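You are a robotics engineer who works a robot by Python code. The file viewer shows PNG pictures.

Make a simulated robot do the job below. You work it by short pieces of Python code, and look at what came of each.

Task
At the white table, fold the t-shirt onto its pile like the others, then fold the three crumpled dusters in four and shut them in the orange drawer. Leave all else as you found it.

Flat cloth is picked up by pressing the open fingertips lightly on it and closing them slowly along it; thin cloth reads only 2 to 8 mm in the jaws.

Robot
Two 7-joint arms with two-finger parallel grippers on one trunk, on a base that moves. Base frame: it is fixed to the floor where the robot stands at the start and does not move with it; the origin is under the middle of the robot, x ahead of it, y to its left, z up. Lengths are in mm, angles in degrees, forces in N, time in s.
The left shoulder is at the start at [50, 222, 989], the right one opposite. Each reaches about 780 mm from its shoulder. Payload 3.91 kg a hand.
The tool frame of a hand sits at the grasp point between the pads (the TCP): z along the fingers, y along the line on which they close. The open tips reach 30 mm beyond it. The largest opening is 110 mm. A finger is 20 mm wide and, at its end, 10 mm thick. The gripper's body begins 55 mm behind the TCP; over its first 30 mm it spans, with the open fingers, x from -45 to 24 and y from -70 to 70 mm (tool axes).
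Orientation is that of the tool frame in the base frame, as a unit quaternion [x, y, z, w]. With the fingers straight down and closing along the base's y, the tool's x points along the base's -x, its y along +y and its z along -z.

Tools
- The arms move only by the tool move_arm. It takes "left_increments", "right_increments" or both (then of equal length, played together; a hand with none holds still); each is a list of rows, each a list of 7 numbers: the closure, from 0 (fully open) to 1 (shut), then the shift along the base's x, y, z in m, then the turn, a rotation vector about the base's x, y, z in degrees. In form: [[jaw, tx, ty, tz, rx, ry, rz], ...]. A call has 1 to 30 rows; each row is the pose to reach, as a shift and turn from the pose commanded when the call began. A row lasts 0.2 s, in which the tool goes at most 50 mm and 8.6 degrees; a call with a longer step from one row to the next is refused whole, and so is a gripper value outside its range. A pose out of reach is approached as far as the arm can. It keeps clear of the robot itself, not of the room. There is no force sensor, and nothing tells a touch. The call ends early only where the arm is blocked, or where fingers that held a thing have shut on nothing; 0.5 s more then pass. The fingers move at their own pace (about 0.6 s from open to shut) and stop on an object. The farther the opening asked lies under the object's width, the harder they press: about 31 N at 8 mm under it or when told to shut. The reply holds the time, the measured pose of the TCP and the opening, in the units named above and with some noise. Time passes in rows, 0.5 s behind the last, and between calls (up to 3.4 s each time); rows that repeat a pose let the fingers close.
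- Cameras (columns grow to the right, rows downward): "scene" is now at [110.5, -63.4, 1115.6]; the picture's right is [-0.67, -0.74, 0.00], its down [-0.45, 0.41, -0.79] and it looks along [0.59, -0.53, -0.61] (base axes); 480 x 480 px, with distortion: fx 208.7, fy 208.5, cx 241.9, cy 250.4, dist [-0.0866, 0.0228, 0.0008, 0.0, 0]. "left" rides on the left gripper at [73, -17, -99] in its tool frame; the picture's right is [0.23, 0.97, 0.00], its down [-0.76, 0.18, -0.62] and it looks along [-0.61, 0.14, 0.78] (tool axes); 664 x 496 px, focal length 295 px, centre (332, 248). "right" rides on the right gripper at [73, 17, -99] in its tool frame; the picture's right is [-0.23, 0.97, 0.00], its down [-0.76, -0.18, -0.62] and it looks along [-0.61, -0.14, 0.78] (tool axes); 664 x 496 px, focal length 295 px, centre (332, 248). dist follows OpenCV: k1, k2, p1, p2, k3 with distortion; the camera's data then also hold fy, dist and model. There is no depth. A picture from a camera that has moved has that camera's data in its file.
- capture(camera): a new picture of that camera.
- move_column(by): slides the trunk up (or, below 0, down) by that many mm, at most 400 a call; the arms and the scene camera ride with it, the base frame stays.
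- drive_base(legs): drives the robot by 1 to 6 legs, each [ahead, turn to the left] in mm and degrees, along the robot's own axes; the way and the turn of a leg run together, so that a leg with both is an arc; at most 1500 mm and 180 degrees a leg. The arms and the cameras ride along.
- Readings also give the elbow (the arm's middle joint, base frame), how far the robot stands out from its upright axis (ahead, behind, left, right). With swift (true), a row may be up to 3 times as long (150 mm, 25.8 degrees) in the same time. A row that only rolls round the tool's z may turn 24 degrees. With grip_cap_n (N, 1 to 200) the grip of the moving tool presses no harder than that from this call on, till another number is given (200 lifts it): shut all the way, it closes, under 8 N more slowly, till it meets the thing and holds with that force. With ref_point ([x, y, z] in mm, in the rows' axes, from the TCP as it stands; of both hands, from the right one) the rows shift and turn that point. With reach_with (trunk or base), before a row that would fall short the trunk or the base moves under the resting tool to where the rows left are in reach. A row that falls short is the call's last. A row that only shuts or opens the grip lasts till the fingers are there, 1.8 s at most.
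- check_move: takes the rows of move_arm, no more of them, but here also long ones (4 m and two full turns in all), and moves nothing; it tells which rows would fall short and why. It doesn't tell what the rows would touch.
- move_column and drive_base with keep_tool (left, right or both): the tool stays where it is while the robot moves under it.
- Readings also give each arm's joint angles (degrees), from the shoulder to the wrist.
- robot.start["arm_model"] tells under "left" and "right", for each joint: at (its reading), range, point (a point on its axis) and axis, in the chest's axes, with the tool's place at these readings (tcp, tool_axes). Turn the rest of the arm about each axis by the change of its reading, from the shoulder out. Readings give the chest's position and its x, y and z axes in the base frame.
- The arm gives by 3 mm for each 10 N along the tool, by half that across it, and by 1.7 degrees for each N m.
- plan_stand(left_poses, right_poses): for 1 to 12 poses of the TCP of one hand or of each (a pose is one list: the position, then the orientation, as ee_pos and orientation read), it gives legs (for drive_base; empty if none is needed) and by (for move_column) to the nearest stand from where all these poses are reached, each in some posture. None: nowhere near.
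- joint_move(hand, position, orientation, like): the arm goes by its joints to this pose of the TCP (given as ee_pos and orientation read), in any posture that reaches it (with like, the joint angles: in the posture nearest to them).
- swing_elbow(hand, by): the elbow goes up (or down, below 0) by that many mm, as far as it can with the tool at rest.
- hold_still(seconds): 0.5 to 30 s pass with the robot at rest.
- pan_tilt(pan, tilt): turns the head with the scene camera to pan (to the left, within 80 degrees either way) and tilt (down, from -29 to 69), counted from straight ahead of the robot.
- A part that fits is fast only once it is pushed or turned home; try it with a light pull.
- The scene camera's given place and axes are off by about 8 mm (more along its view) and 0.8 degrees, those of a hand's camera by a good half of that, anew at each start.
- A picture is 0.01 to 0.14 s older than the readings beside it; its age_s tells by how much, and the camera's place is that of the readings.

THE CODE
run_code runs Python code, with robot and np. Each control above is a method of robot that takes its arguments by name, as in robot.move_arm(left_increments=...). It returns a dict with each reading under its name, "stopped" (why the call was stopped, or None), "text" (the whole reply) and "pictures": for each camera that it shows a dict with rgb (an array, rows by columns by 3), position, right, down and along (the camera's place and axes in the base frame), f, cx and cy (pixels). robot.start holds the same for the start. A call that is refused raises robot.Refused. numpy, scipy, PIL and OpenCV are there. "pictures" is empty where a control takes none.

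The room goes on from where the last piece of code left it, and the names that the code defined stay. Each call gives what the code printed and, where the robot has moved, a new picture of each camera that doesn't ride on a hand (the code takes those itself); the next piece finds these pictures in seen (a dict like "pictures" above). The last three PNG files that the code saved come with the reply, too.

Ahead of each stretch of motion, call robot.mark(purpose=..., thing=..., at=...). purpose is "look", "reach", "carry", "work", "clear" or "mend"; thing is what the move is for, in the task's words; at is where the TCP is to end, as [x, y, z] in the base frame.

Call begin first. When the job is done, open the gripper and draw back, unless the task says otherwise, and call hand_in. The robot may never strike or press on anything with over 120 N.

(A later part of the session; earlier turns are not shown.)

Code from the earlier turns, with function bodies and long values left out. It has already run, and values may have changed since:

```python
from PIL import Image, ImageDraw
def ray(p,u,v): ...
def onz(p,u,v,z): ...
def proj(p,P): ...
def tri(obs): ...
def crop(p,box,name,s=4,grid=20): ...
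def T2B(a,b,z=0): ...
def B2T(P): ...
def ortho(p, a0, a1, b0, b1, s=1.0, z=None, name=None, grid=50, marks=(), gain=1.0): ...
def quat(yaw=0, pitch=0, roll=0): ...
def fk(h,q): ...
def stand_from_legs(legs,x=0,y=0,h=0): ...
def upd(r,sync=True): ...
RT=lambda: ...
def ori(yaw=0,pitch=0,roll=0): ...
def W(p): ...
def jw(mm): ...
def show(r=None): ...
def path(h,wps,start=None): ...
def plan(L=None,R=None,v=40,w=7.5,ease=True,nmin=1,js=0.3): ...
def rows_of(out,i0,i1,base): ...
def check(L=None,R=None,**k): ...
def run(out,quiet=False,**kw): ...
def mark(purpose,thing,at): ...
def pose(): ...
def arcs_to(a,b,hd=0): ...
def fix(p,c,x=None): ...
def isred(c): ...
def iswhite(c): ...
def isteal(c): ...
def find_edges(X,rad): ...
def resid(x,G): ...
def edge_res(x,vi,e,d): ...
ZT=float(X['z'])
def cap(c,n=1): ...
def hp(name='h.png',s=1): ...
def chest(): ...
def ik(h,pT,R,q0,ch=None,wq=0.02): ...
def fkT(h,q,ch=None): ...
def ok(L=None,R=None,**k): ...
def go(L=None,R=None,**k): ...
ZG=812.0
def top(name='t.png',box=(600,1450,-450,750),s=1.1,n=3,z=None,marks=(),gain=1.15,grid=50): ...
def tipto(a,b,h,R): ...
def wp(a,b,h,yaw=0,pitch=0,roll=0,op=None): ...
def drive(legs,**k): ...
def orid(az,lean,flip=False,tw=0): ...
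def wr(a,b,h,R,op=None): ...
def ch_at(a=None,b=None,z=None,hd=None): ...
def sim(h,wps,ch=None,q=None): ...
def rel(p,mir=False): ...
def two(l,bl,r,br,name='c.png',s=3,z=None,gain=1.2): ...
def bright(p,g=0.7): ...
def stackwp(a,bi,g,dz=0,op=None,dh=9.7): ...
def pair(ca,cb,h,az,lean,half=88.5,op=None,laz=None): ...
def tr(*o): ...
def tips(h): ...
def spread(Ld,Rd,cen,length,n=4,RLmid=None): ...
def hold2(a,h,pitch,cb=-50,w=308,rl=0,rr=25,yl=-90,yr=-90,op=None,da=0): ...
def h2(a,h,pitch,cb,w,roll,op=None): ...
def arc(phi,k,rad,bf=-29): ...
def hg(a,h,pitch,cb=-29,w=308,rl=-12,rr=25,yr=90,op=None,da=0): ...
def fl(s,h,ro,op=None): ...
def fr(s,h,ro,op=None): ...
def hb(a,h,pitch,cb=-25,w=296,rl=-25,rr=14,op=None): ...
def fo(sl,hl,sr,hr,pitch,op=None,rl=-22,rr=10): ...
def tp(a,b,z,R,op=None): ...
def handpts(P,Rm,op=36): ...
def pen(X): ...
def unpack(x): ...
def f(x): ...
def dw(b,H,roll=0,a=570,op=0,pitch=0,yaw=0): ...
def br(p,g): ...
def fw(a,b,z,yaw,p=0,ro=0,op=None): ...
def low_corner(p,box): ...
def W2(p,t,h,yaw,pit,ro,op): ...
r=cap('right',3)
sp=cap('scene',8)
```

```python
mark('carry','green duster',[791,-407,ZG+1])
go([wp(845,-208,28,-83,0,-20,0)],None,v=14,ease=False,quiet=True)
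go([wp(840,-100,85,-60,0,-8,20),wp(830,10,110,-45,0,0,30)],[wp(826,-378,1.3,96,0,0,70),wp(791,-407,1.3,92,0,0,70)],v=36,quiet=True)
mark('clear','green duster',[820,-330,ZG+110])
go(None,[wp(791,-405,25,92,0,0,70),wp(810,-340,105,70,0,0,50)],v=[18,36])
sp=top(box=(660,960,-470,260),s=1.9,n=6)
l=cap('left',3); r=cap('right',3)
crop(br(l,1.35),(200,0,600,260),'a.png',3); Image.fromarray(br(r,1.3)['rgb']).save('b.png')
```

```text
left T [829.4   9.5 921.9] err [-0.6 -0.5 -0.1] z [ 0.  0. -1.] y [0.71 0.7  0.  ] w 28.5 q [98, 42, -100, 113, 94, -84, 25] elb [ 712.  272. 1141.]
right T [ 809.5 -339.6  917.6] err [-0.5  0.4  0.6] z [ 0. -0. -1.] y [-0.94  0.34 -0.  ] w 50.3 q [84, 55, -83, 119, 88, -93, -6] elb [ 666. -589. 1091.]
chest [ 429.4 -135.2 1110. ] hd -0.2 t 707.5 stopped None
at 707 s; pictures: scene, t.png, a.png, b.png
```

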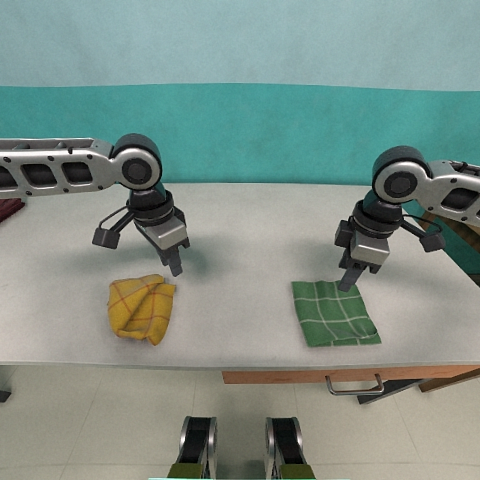

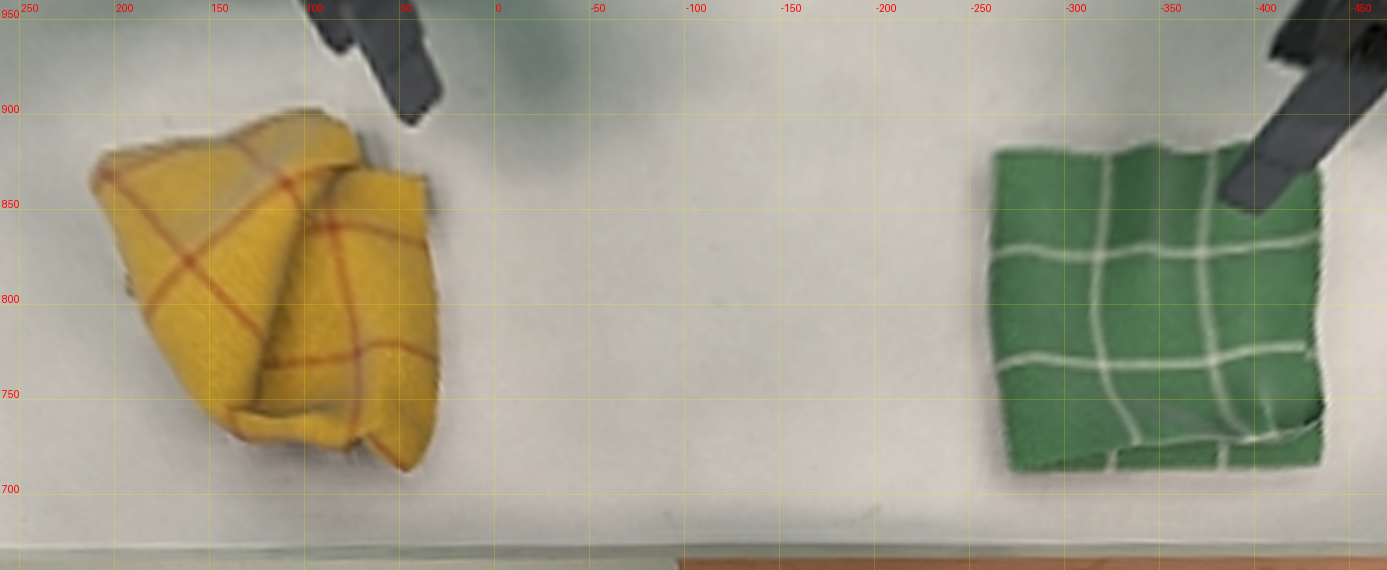

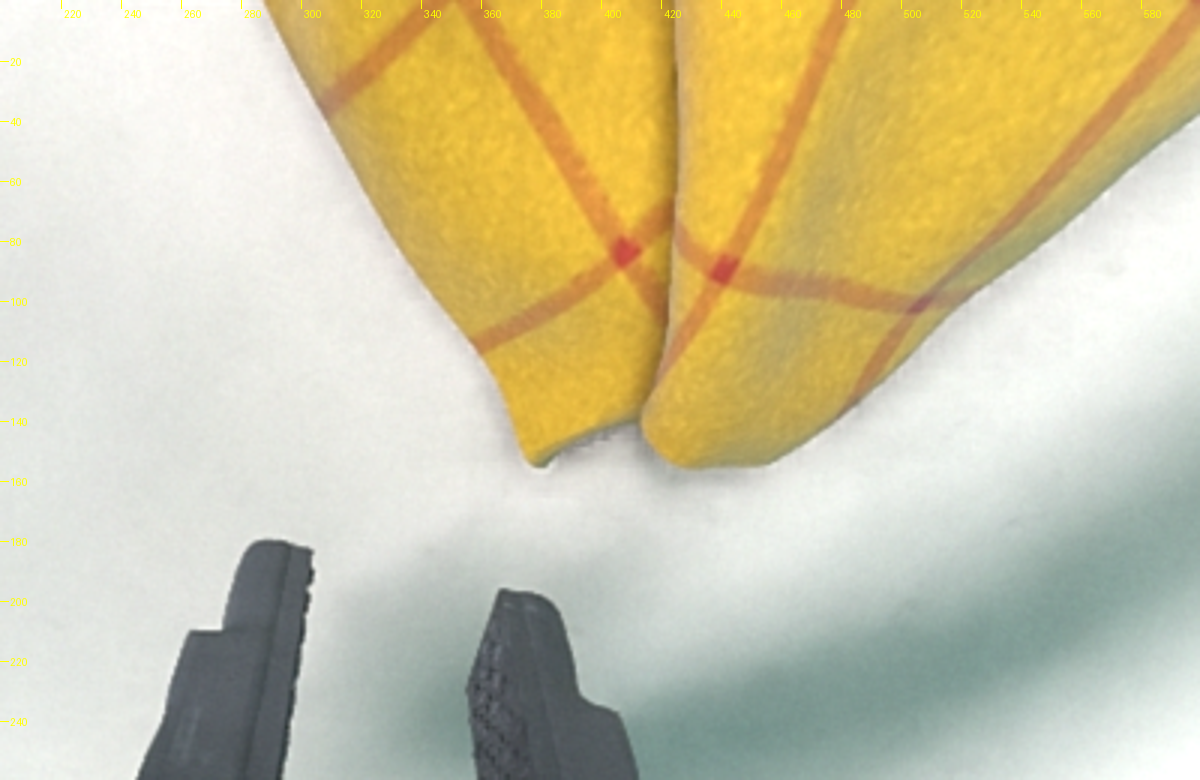

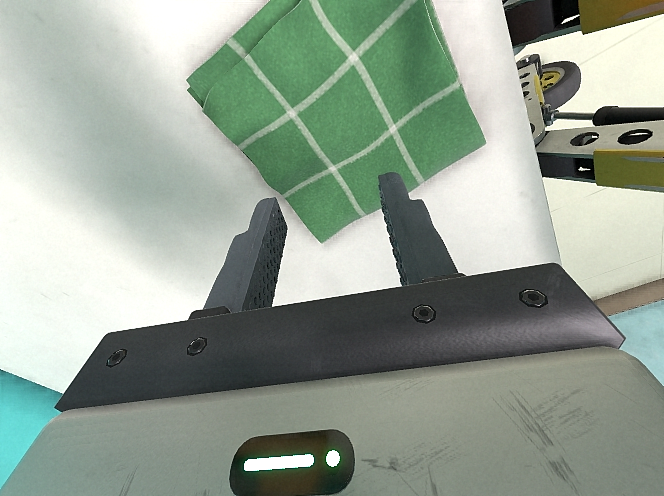

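```python
mark('mend','yellow duster',[852,46,ZG+50])
Lw=[wp(845,30,85,30,0,0,30),wp(852,46,50,88,0,0,30)]
sim('left',Lw)
go(Lw,[wp(815,-300,108,80,0,0,40),wp(825,-250,108,90,0,0,30)],v=30)
l=cap('left',4); r=cap('right',4)
crop(br(l,1.5),(200,60,560,330),'a.png',3.5)
ortho(l,720,920,-10,130,5,z=ZT+8,name='b.png',grid=10,gain=1.4)
Image.fromarray(br(r,1.3)['rgb']).save('c.png')
```

```text
left [845.  30. 897.] [  96   44 -102  110   92  -81   95] err 0.0 elb [ 707.  280. 1131.] wr [ 845.   30. 1087.]
left [852.  46. 862.] [  92   46 -104  107   88  -78  150] err 0.0 elb [ 703.  285. 1114.] wr [ 852.   46. 1052.]
left T [851.5  46.1 861.9] err [-0.5  0.1 -0.1] z [-0.  0. -1.] y [-1.    0.04  0.  ] w 28.5 q [94, 45, -106, 108, 88, -77, 150] elb [ 704.  284. 1118.]
right T [ 824.7 -249.8  920. ] err [-0.3  0.2  0. ] z [-0.  0. -1.] y [-1. -0.  0.] w 30.4 q [84, 37, -83, 111, 87, -95, -16] elb [ 727. -521. 1087.]
chest [ 429.5 -135.1 1110.2] hd -0.2 t 711.6 stopped None
at 712 s; pictures: scene, a.png, b.png, c.png
```

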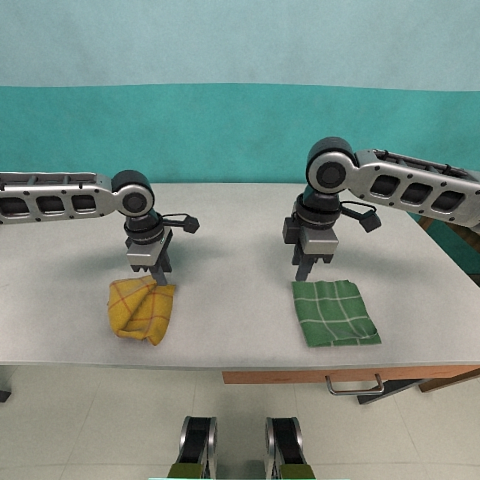

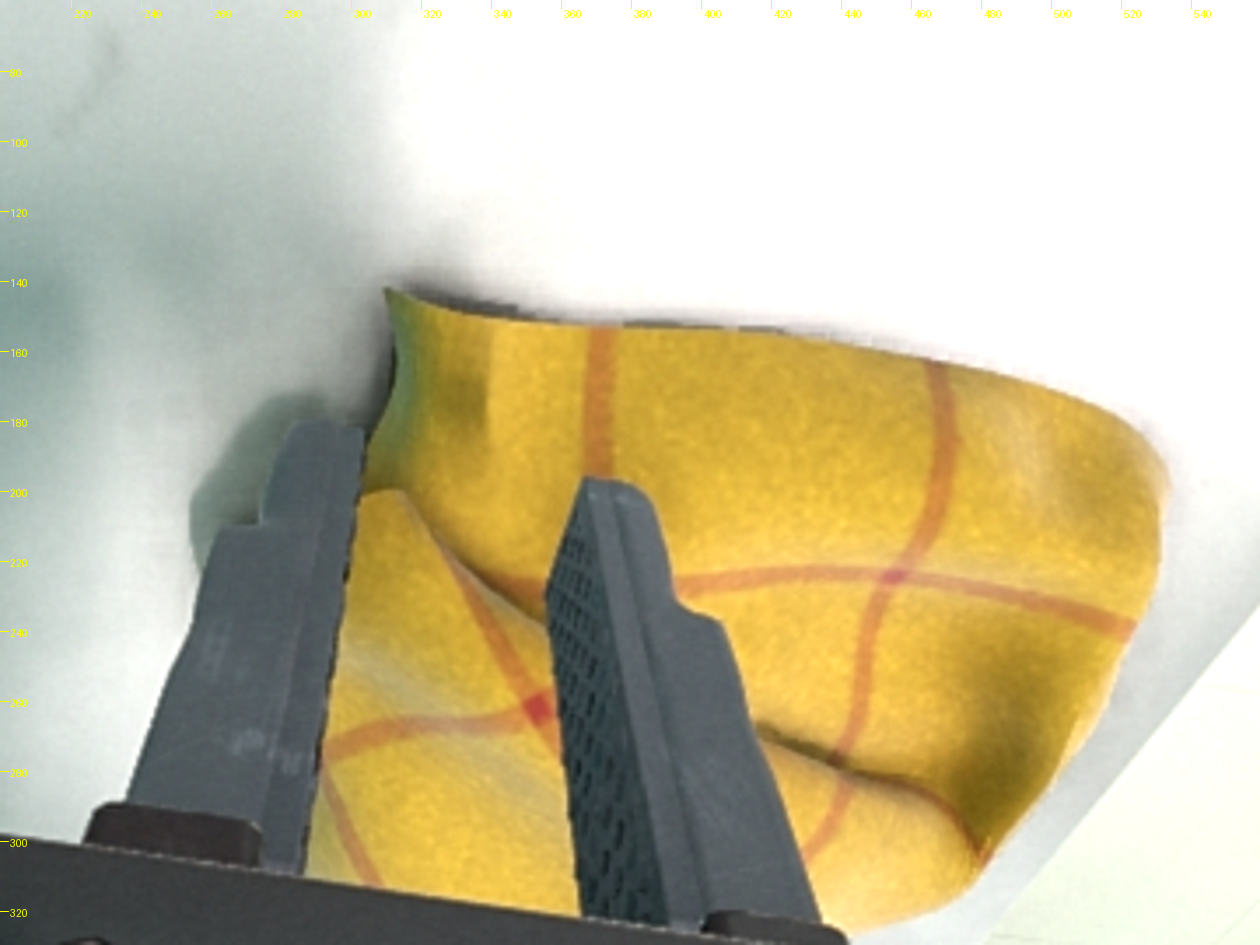

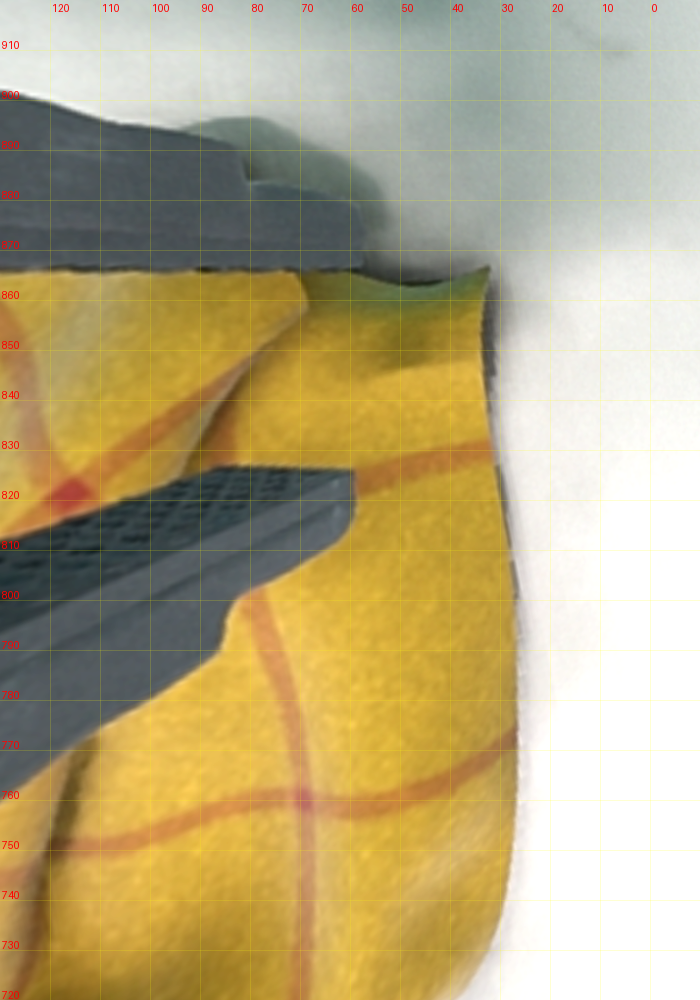

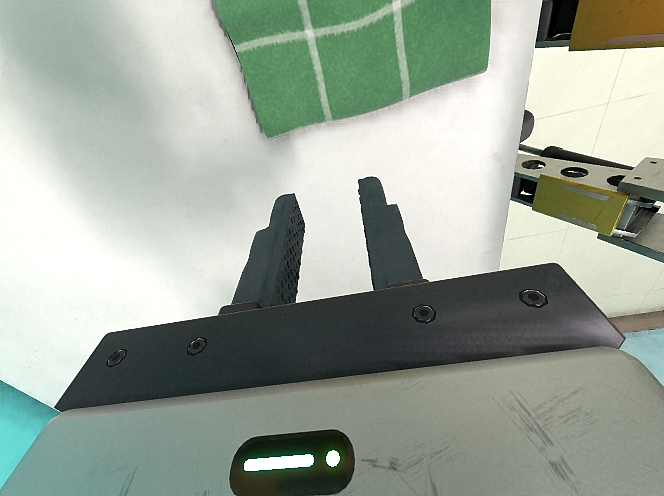

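```python
mark('mend','yellow duster',[843,44,ZG-3])
go([wp(857,44,14,89,-1.5,0,30),wp(857,44,-3.5,89,-1.5,0,30)],None,v=[18,10],ease=False)
go([wp(849.5,44,-3.5,89,-2.5,0,15),wp(843,44,-3,89,-4,0,0)],None,js=0.06,ease=False)
go([wp(838,50,25,84,-2,0,0),wp(815,75,70,55,0,0,0)],None,v=[14,22],ease=False)
l,r=hp()
sp=cap('scene',8); crop(br(sp,1.3),(90,250,200,355),'s.png',9)
```

```text
left T [857.6  43.5 812.1] err [-0.2 -0.5  3.6] z [-0.03  0.   -1.  ] y [-1.    0.02  0.03] w 28.5 q [87, 42, -107, 102, 85, -73, 149] elb [ 713.  272. 1093.]
right T [ 824.2 -250.2  920.4] err [-0.8 -0.2  0.4] z [-0.  0. -1.] y [-1. -0.  0.] w 30.4 q [84, 37, -83, 112, 87, -95, -16] elb [ 727. -521. 1087.]
chest [ 428.8 -135.3 1110.4] hd -0.2 t 712.8 stopped None
left T [846.9  43.5 812.4] err [ 1.8 -0.5  3.5] z [-0.06 -0.   -1.  ] y [-1.    0.02  0.06] w 0.0 q [89, 43, -108, 103, 88, -73, 149] elb [ 712.  274. 1096.]
right T [ 824.5 -250.3  920.2] err [-0.5 -0.3  0.2] z [-0.  0. -1.] y [-1. -0.  0.] w 30.4 q [86, 37, -85, 112, 88, -94, -16] elb [ 727. -522. 1091.]
chest [ 429.3 -135.3 1107.9] hd -0.2 t 714.2 stopped None
left T [814.6  75.1 882.4] err [-0.4  0.1  0.4] z [-0.  0. -1.] y [-0.82  0.57  0.  ] w 0.0 q [98, 54, -106, 118, 89, -79, 118] elb [ 668.  318. 1128.]
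right T [ 824.7 -250.1  920.2] err [-0.3 -0.1  0.2] z [-0.  0. -1.] y [-1. -0.  0.] w 30.4 q [86, 37, -85, 112, 88, -94, -16] elb [ 727. -522. 1092.]
chest [ 429.5 -135.1 1108.7] hd -0.2 t 716.0 stopped None
at 716 s; pictures: scene, h.png, s.png
```

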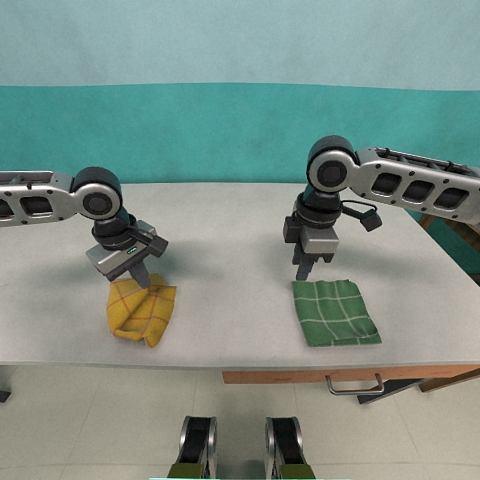

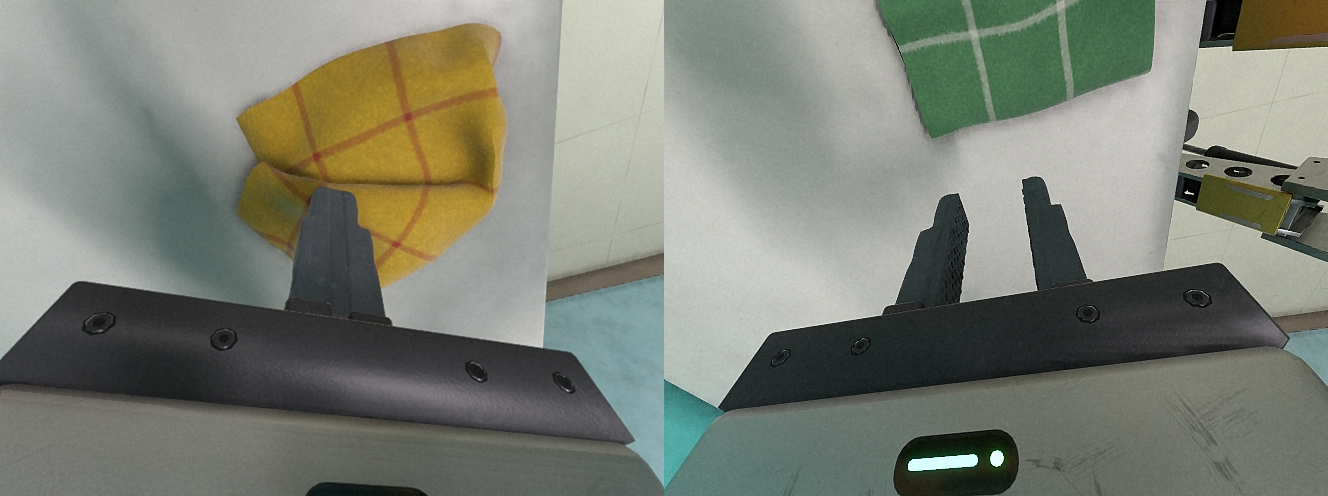

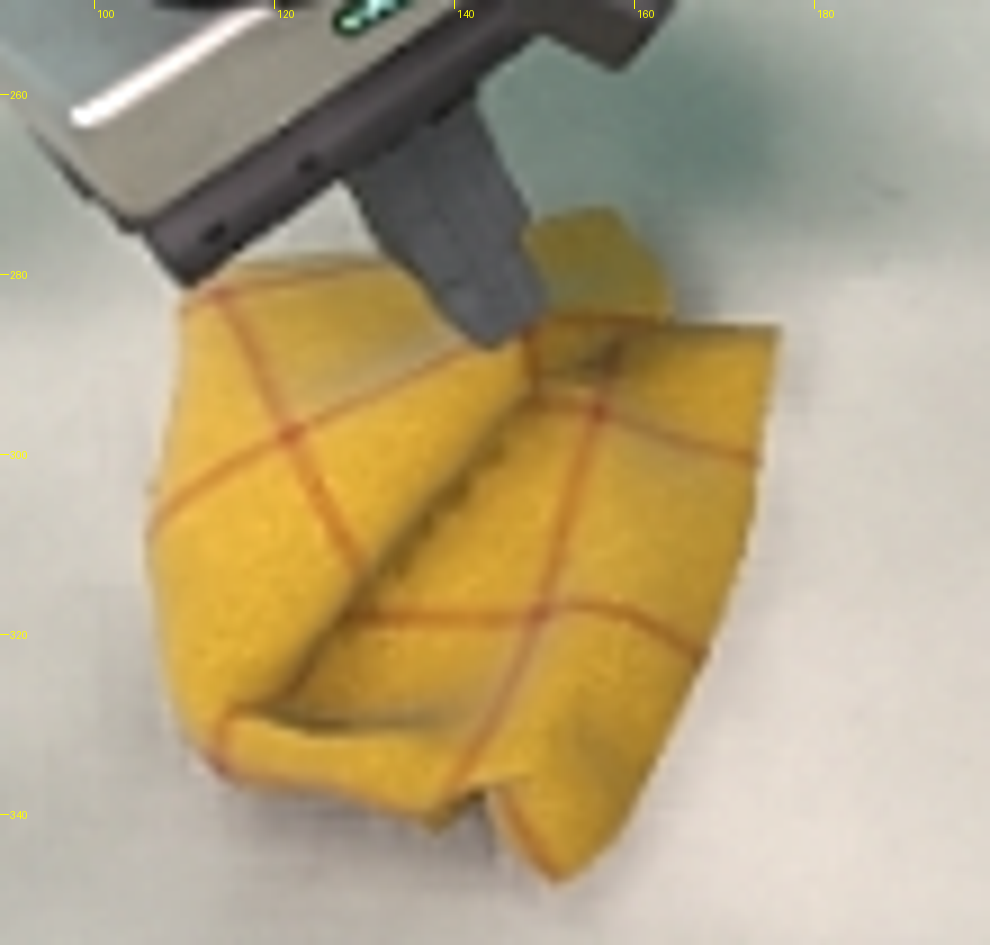

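```python
l=cap('left',4)
crop(br(l,1.5),(200,40,400,240),'a.png',5)
ortho(l,760,920,-10,130,6,z=ZT+5,name='b.png',grid=10,gain=1.4)
tr((l,237,118),(sp,176,286))
```

```text
[861.  32.   2.] [[-0.2, -0.1], [-0.0, 0.0]]
at 716 s; pictures: a.png, b.png
```

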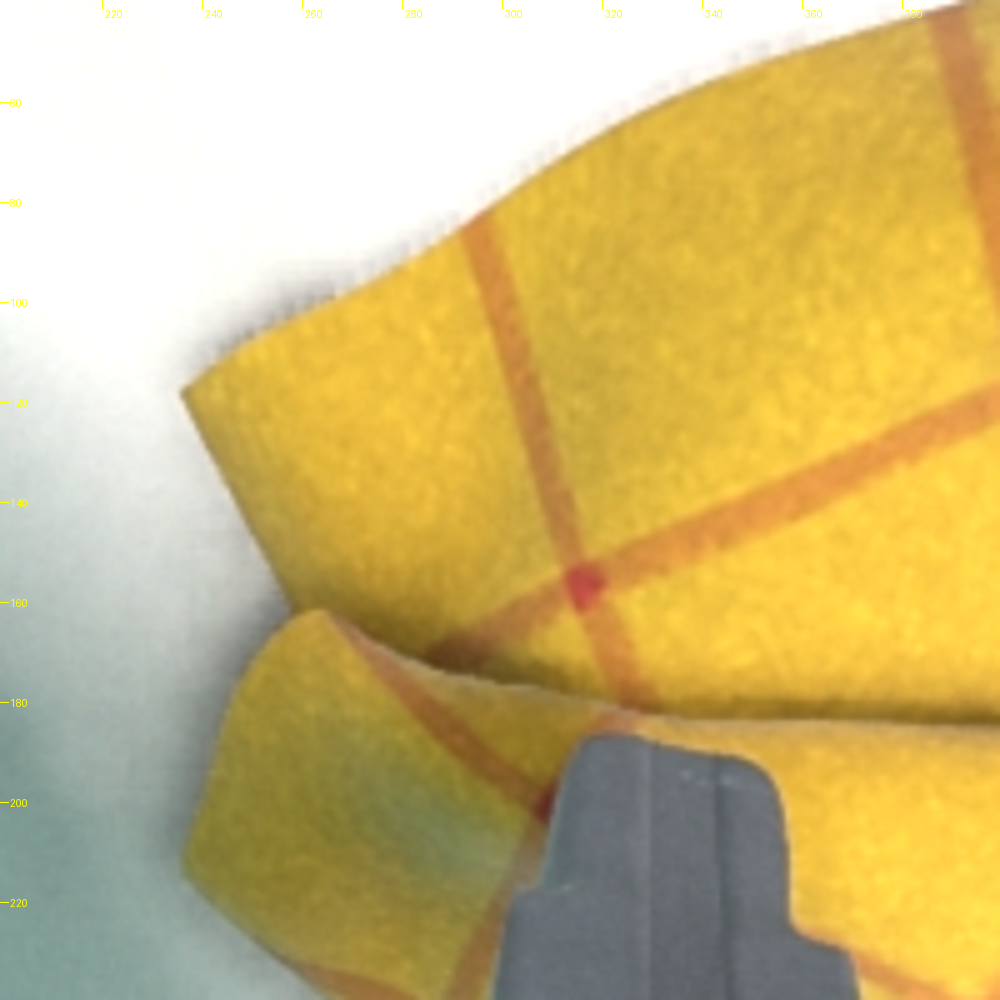

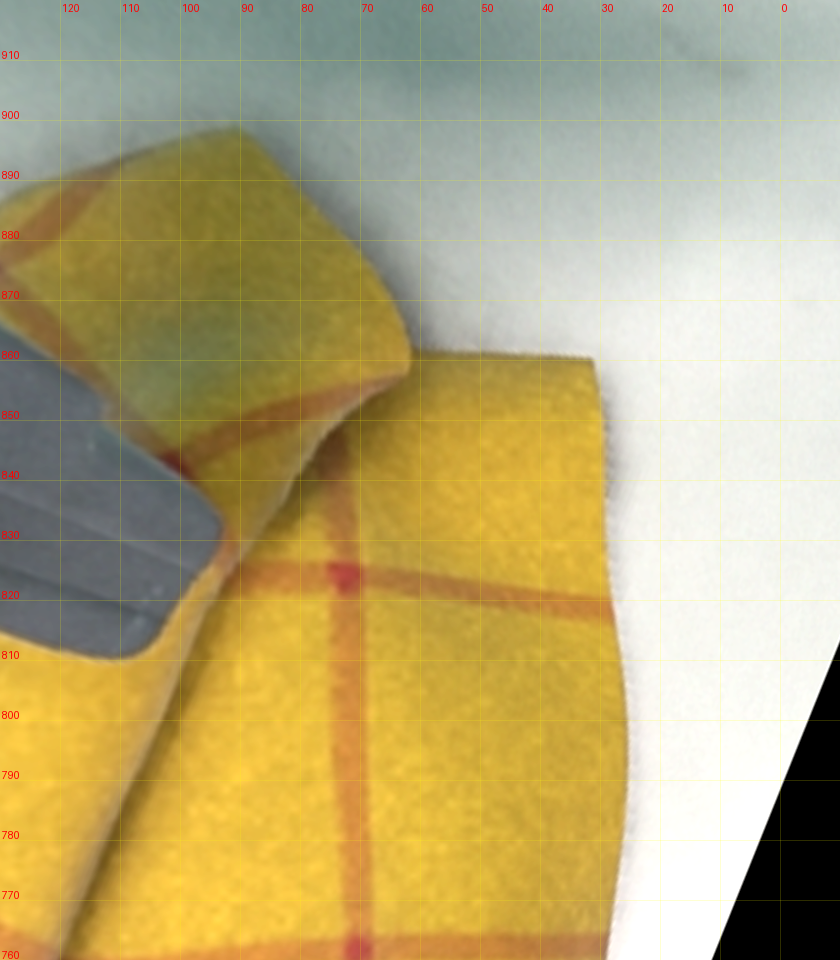

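```python
mark('mend','yellow duster',[833,43,ZG-3])
go([wp(842,50,28,82,-3,0,30),wp(848,43,10,89,-4,0,33),wp(848,43,-4.5,89,-4,0,33)],None,v=[28,18,10],ease=False)
rr=go([wp(840,43,-4.5,89,-5.5,0,17),wp(832.5,43,-3.5,89,-6.5,0,0)],None,js=0.05,ease=False)
l=cap('left',2); crop(br(l,1.5),(220,100,520,330),'a.png',4)
if rr['left_width']>1:
    go([wp(828,48,25,84,-3,0,0),wp(810,70,65,55,0,0,0)],None,v=[14,22],ease=False)
    l,r=hp()
    sp=cap('scene',8); crop(br(sp,1.3),(90,250,200,355),'s.png',9)
```

```text
left T [849.8  42.7 811.5] err [-0.3 -0.3  4.1] z [-0.06  0.   -1.  ] y [-1.    0.02  0.06] w 32.0 q [89, 42, -109, 102, 88, -73, 149] elb [ 715.  270. 1096.]
right T [ 824.1 -250.1  920.8] err [-0.9 -0.1  0.8] z [-0.  0. -1.] y [-1. -0.  0.] w 30.4 q [86, 37, -85, 112, 88, -94, -16] elb [ 727. -522. 1092.]
chest [ 428.6 -135.2 1108.3] hd -0.2 t 717.6 stopped None
left T [836.9  42.2 812.1] err [ 1.  -0.8  3.8] z [-0.1   0.   -0.99] y [-0.99  0.01  0.1 ] w 2.3 q [88, 43, -109, 104, 90, -74, 150] elb [ 712.  274. 1096.]
right T [ 824.5 -250.3  920.3] err [-0.5 -0.3  0.3] z [-0.  0. -1.] y [-1. -0.  0.] w 30.4 q [86, 37, -85, 112, 88, -94, -16] elb [ 727. -522. 1091.]
chest [ 429.2 -135.3 1108. ] hd -0.2 t 719.5 stopped None
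left T [809.5  70.  877.4] err [-0.5 -0.   0.4] z [-0.  0. -1.] y [-0.82  0.58  0.01] w 2.3 q [97, 54, -106, 119, 88, -79, 120] elb [ 671.  315. 1126.]
right T [ 824.6 -250.1  920.1] err [-0.4 -0.1  0.1] z [-0.  0. -1.] y [-1. -0.  0.] w 30.4 q [86, 37, -85, 112, 88, -94, -16] elb [ 727. -522. 1093.]
chest [ 429.4 -135.1 1110.3] hd -0.2 t 721.3 stopped None
at 721 s; pictures: scene, a.png, h.png, s.png
```

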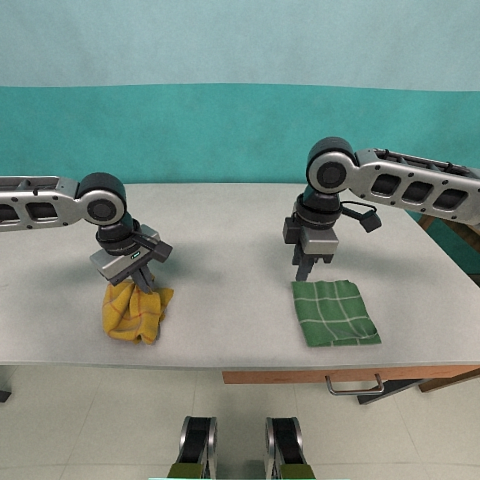

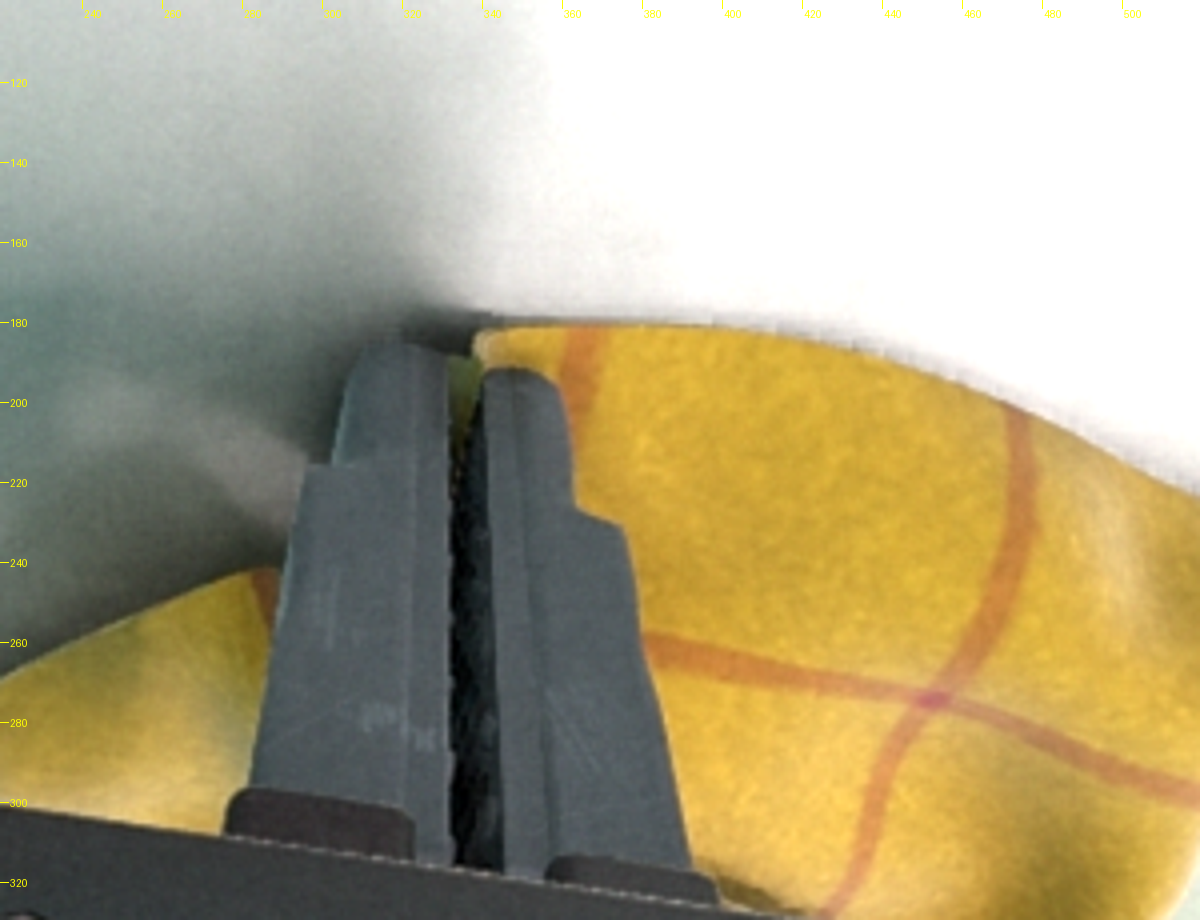

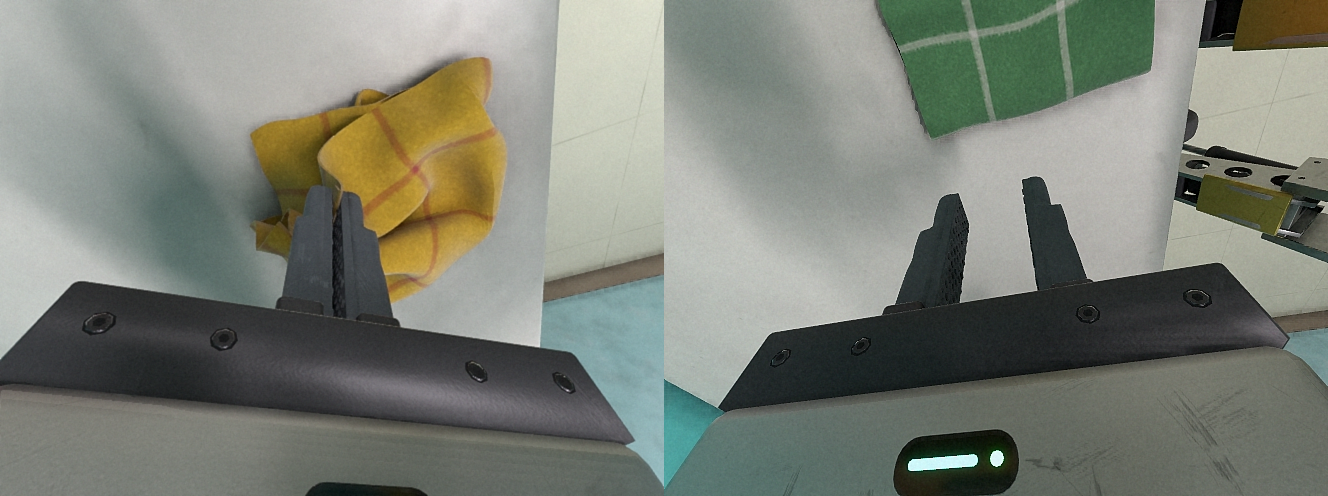

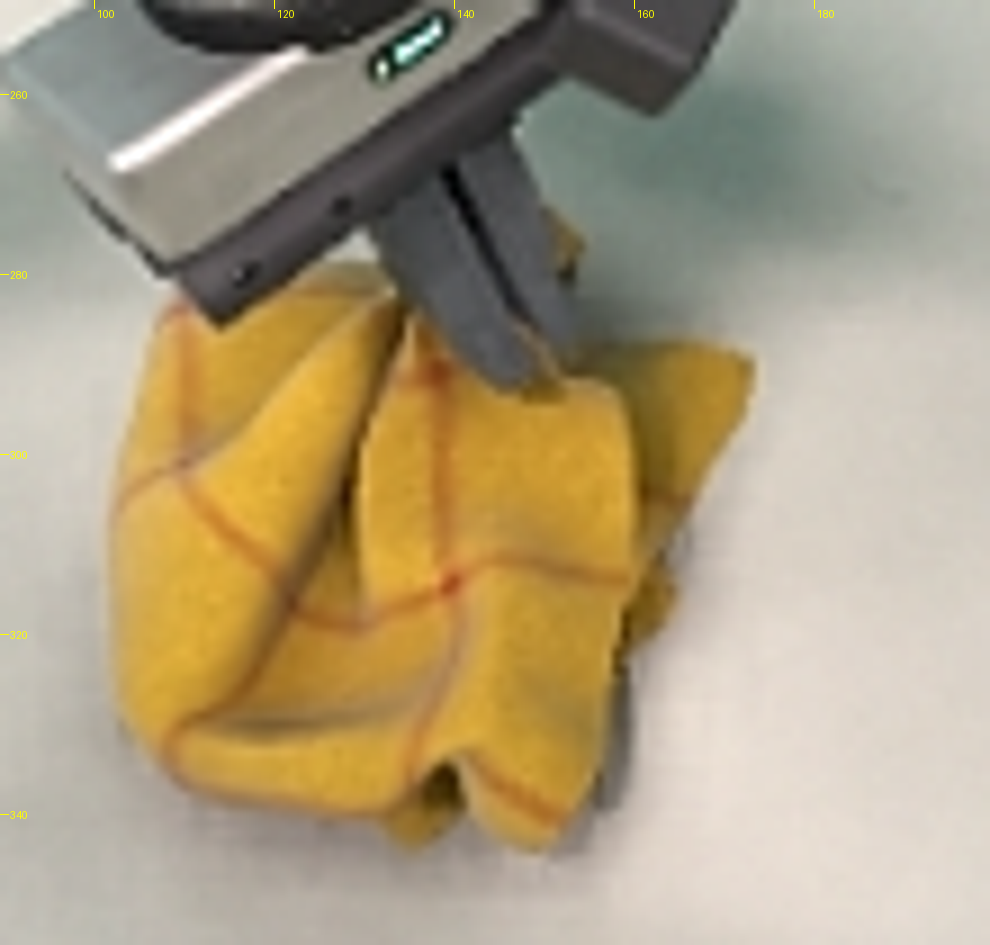

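```python
mark('mend','yellow duster',[838,40,ZG+30])
Lw=[wp(788,105,72,10,5,-6,0),wp(772,135,74,-35,10,-14,0),wp(770,140,74,-55,10,-17,0),wp(770,141,74,-60,10,-18,0)]
Rw=[wp(826,-230,105,90,0,0,30),wp(830,-140,85,90,0,4,30),wp(836,-20,50,90,-2,10,32),wp(838,36,30,90,-3,13,33)]
sim('right',Rw+[wp(838,50,-4,90,-4,13,33)]); sim('left',Lw)
go(Lw,Rw,v=[32,36,36,26])
r=cap('right',4)
crop(br(r,1.5),(180,80,500,330),'a.png',4)
ortho(r,760,920,-10,130,6,z=ZT+4,name='b.png',grid=10,gain=1.4)
sp=cap('scene',8)
```

```text
right [ 826. -230.  917.] [ 85  33 -85 110  87 -93 -14] err 0.0 elb [ 738. -504. 1091.] wr [ 826. -230. 1107.]
right [ 830. -142.  897.] [ 83  19 -86 100  84 -89  -9] err 0.0 elb [ 764. -436. 1075.] wr [ 830. -155. 1087.]
right [837. -25. 862.] [ 78   0 -87  79  82 -81 -11] err 0.0 elb [ 770. -337. 1050.] wr [ 844.  -58. 1049.]
right [840.  29. 841.] [ 75 -10 -87  66  81 -77 -15] err 0.0 elb [ 759. -288. 1038.] wr [ 849.  -13. 1026.]
right [840.  43. 807.] [ 72 -14 -89  58  80 -74 -18] err 0.0 elb [ 749. -267. 1022.] wr [853.   1. 992.]
left [785. 108. 884.] [  98   70 -107  128   85  -73   68] err 0.0 elb [ 602.  359. 1121.] wr [ 769.  128. 1072.]
left [767. 142. 885.] [  97   85 -108  131   86  -65   10] err 0.0 elb [ 525.  382. 1110.] wr [ 735.  188. 1066.]
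left [765. 149. 884.] [  97   88 -108  130   90  -63  -16] err 0.0 elb [ 511.  384. 1108.] wr [ 733.  204. 1063.]
left [765. 150. 884.] [  97   89 -108  130   91  -62  -22] err 0.0 elb [ 508.  384. 1107.] wr [ 734.  209. 1062.]
left T [764.8 149.8 884.4] err [-0.3 -0.5  0.3] z [ 0.17 -0.31 -0.94] y [ 0.88  0.48 -0.  ] w 2.3 q [96, 89, -107, 130, 91, -62, -22] elb [ 508.  384. 1106.]
right T [838.4  29.6 840.7] err [-1.1  0.3 -0.5] z [-0.05  0.22 -0.97] y [-1.    0.    0.05] w 33.5 q [75, -10, -87, 66, 80, -78, -14] elb [ 759. -287. 1035.]
chest [ 429.4 -135.2 1109.3] hd -0.2 t 725.7 stopped None
at 726 s; pictures: scene, a.png, b.png
```

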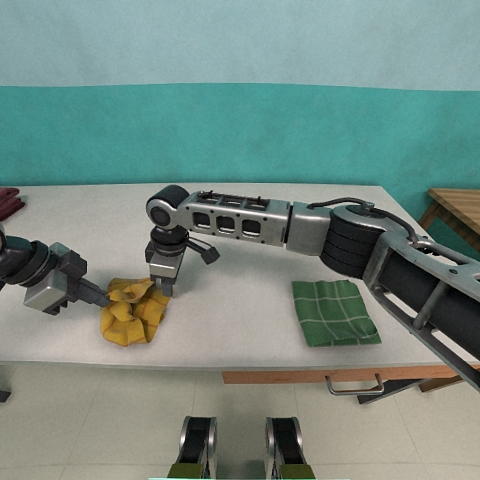

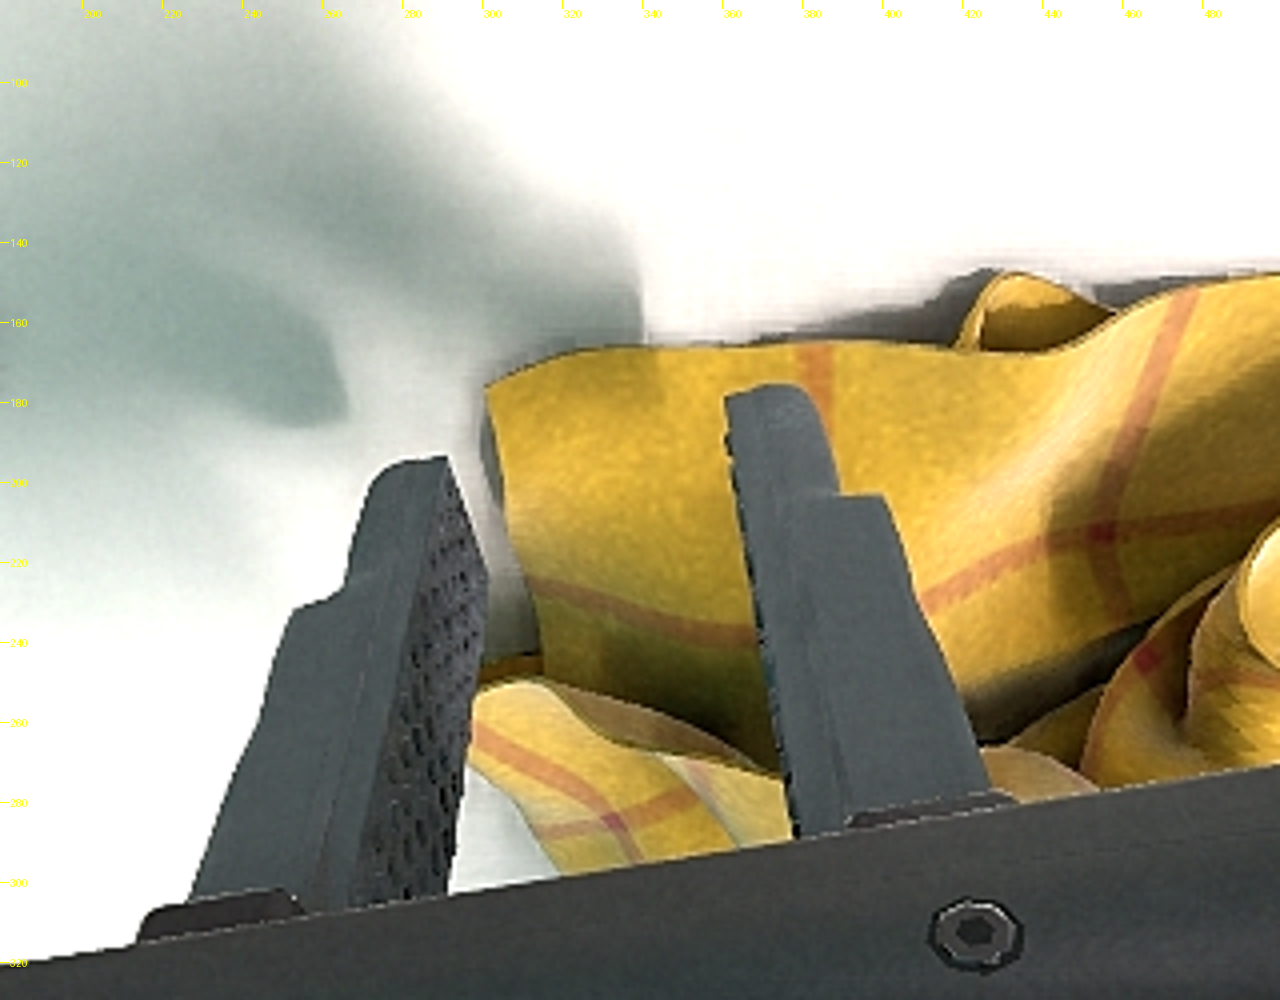

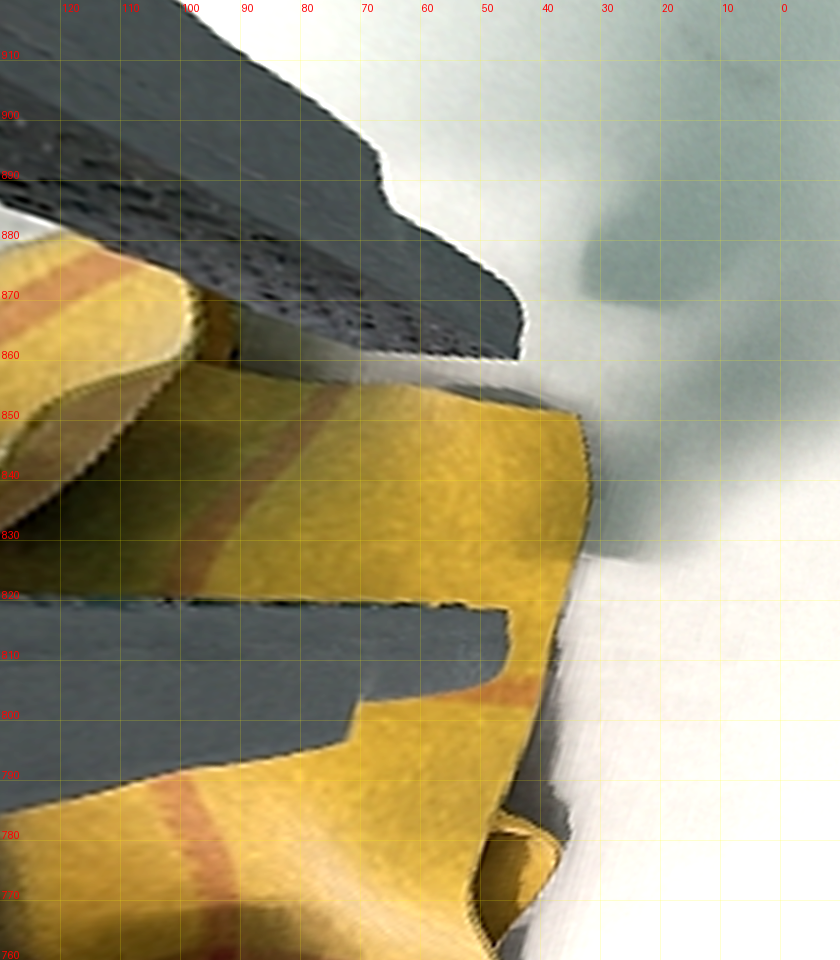

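```python
mark('mend','yellow duster',[826,47,ZG-3])
go(None,[wp(841.5,47,10,88,-3,6,33),wp(841.5,47,-4.5,88,-3,5,33)],v=[15,10],ease=False)
rr=go(None,[wp(833.5,47,-4.5,88,-4.5,5,17),wp(826,47,-3.5,88,-6,5,0)],js=0.05,ease=False)
r=cap('right',2); crop(br(r,1.5),(180,100,500,330),'a.png',4)
```

```text
left T [764.5 149.4 884.9] err [-0.6 -0.8  0.8] z [ 0.17 -0.31 -0.94] y [0.88 0.48 0.  ] w 2.3 q [96, 89, -107, 130, 91, -62, -22] elb [ 508.  384. 1107.]
right T [842.8  43.8 811.6] err [-0.2 -0.6  4.3] z [-0.05  0.09 -0.99] y [-1.    0.04  0.05] w 33.5 q [74, -20, -90, 50, 79, -81, -17] elb [ 741. -237. 1033.]
chest [ 428.8 -135.6 1109.5] hd -0.2 t 726.8 stopped None
left T [764.9 149.7 884.4] err [-0.1 -0.6  0.3] z [ 0.17 -0.31 -0.94] y [ 0.88  0.48 -0.  ] w 2.3 q [96, 89, -107, 130, 91, -62, -22] elb [ 508.  384. 1106.]
right T [832.3  43.8 811.4] err [ 3.2 -0.6  3.2] z [-0.1   0.09 -0.99] y [-0.99  0.04  0.1 ] w 4.7 q [73, -20, -89, 51, 80, -82, -17] elb [ 740. -238. 1030.]
chest [ 429.5 -135.3 1109.3] hd -0.2 t 728.5 stopped None
at 728 s; pictures: scene, a.png
```

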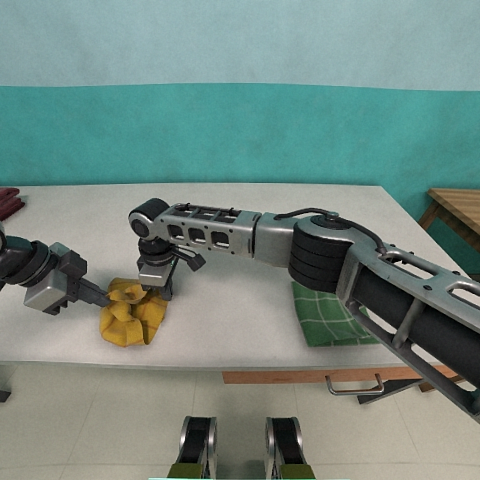

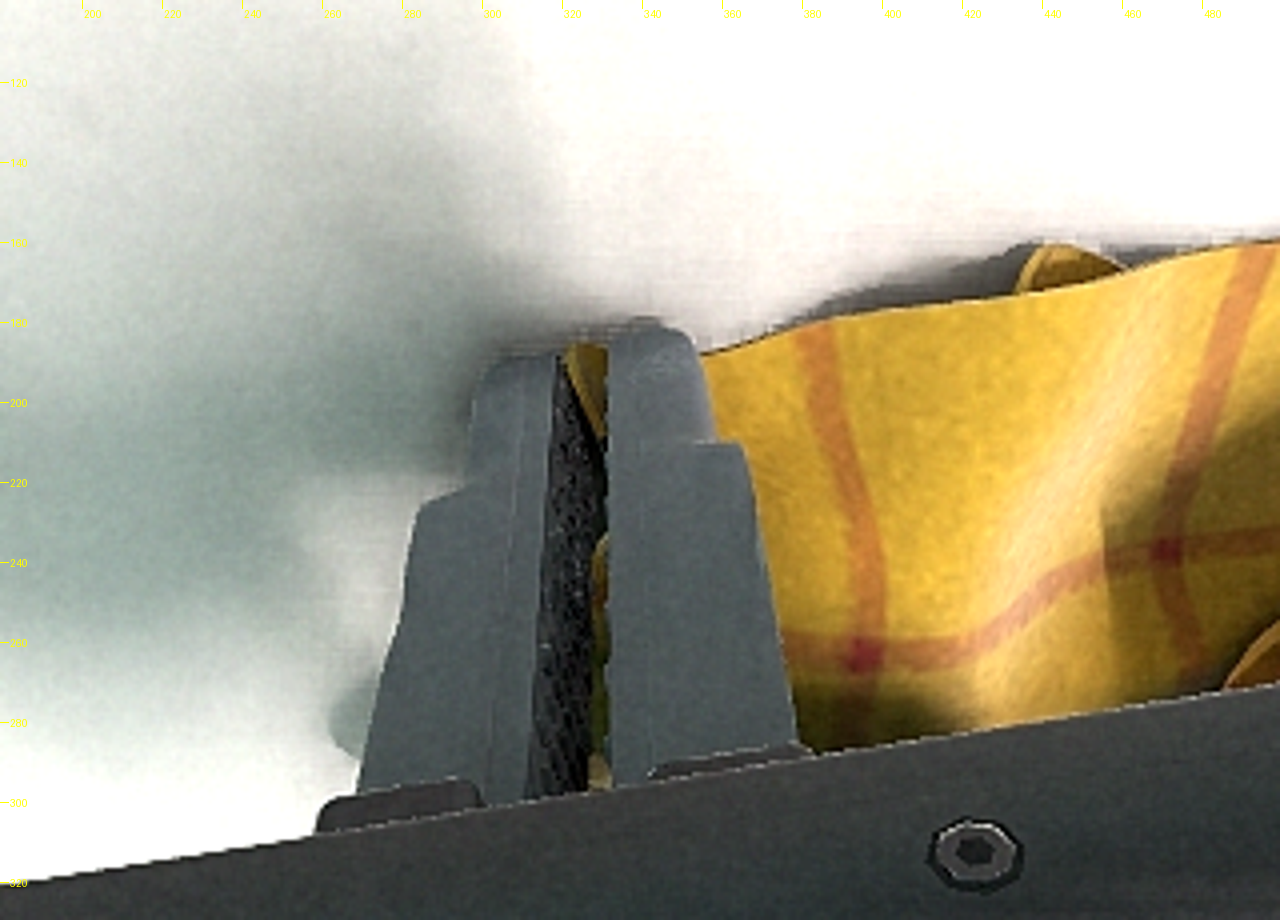

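```python
Rw=[wp(827,42,22,88,-3,5,0),wp(835,-40,130,90,3,3,0),wp(868,-160,255,90,16,0,0),wp(900,-215,348,90,26,0,0)]
Lw=[wp(775,142,82,-64,10,-17,0),wp(820,135,155,-82,12,-9,0),wp(865,95,260,-90,18,-2,0),wp(900,70,348,-90,26,0,0)]
mark('mend','yellow duster',[900,70,ZG+348])
go(Lw,Rw,v=[14,28,30,28])
l,r=hp()
sp=cap('scene',5); crop(br(sp,1.3),(80,40,370,330),'s.png',3.5)
```

```text
left T [ 885.6   67.1 1157.8] err [-1.3 -2.9  0.8] z [ 0.44 -0.01 -0.9 ] y [0.9  0.   0.44] w 2.3 q [124, 49, -90, 105, 97, -94, -33] elb [ 655.  296. 1230.]
right T [ 885.7 -213.3 1157.7] err [-1.1  1.7  0.7] z [ 0.44  0.01 -0.9 ] y [-0.9   0.   -0.44] w 2.0 q [114, 27, -78, 98, 90, -101, -19] elb [ 726. -475. 1228.]
chest [ 429.5 -135.2 1110.5] hd -0.2 t 732.5 stopped None
at 734 s; pictures: scene, h.png, s.png
```

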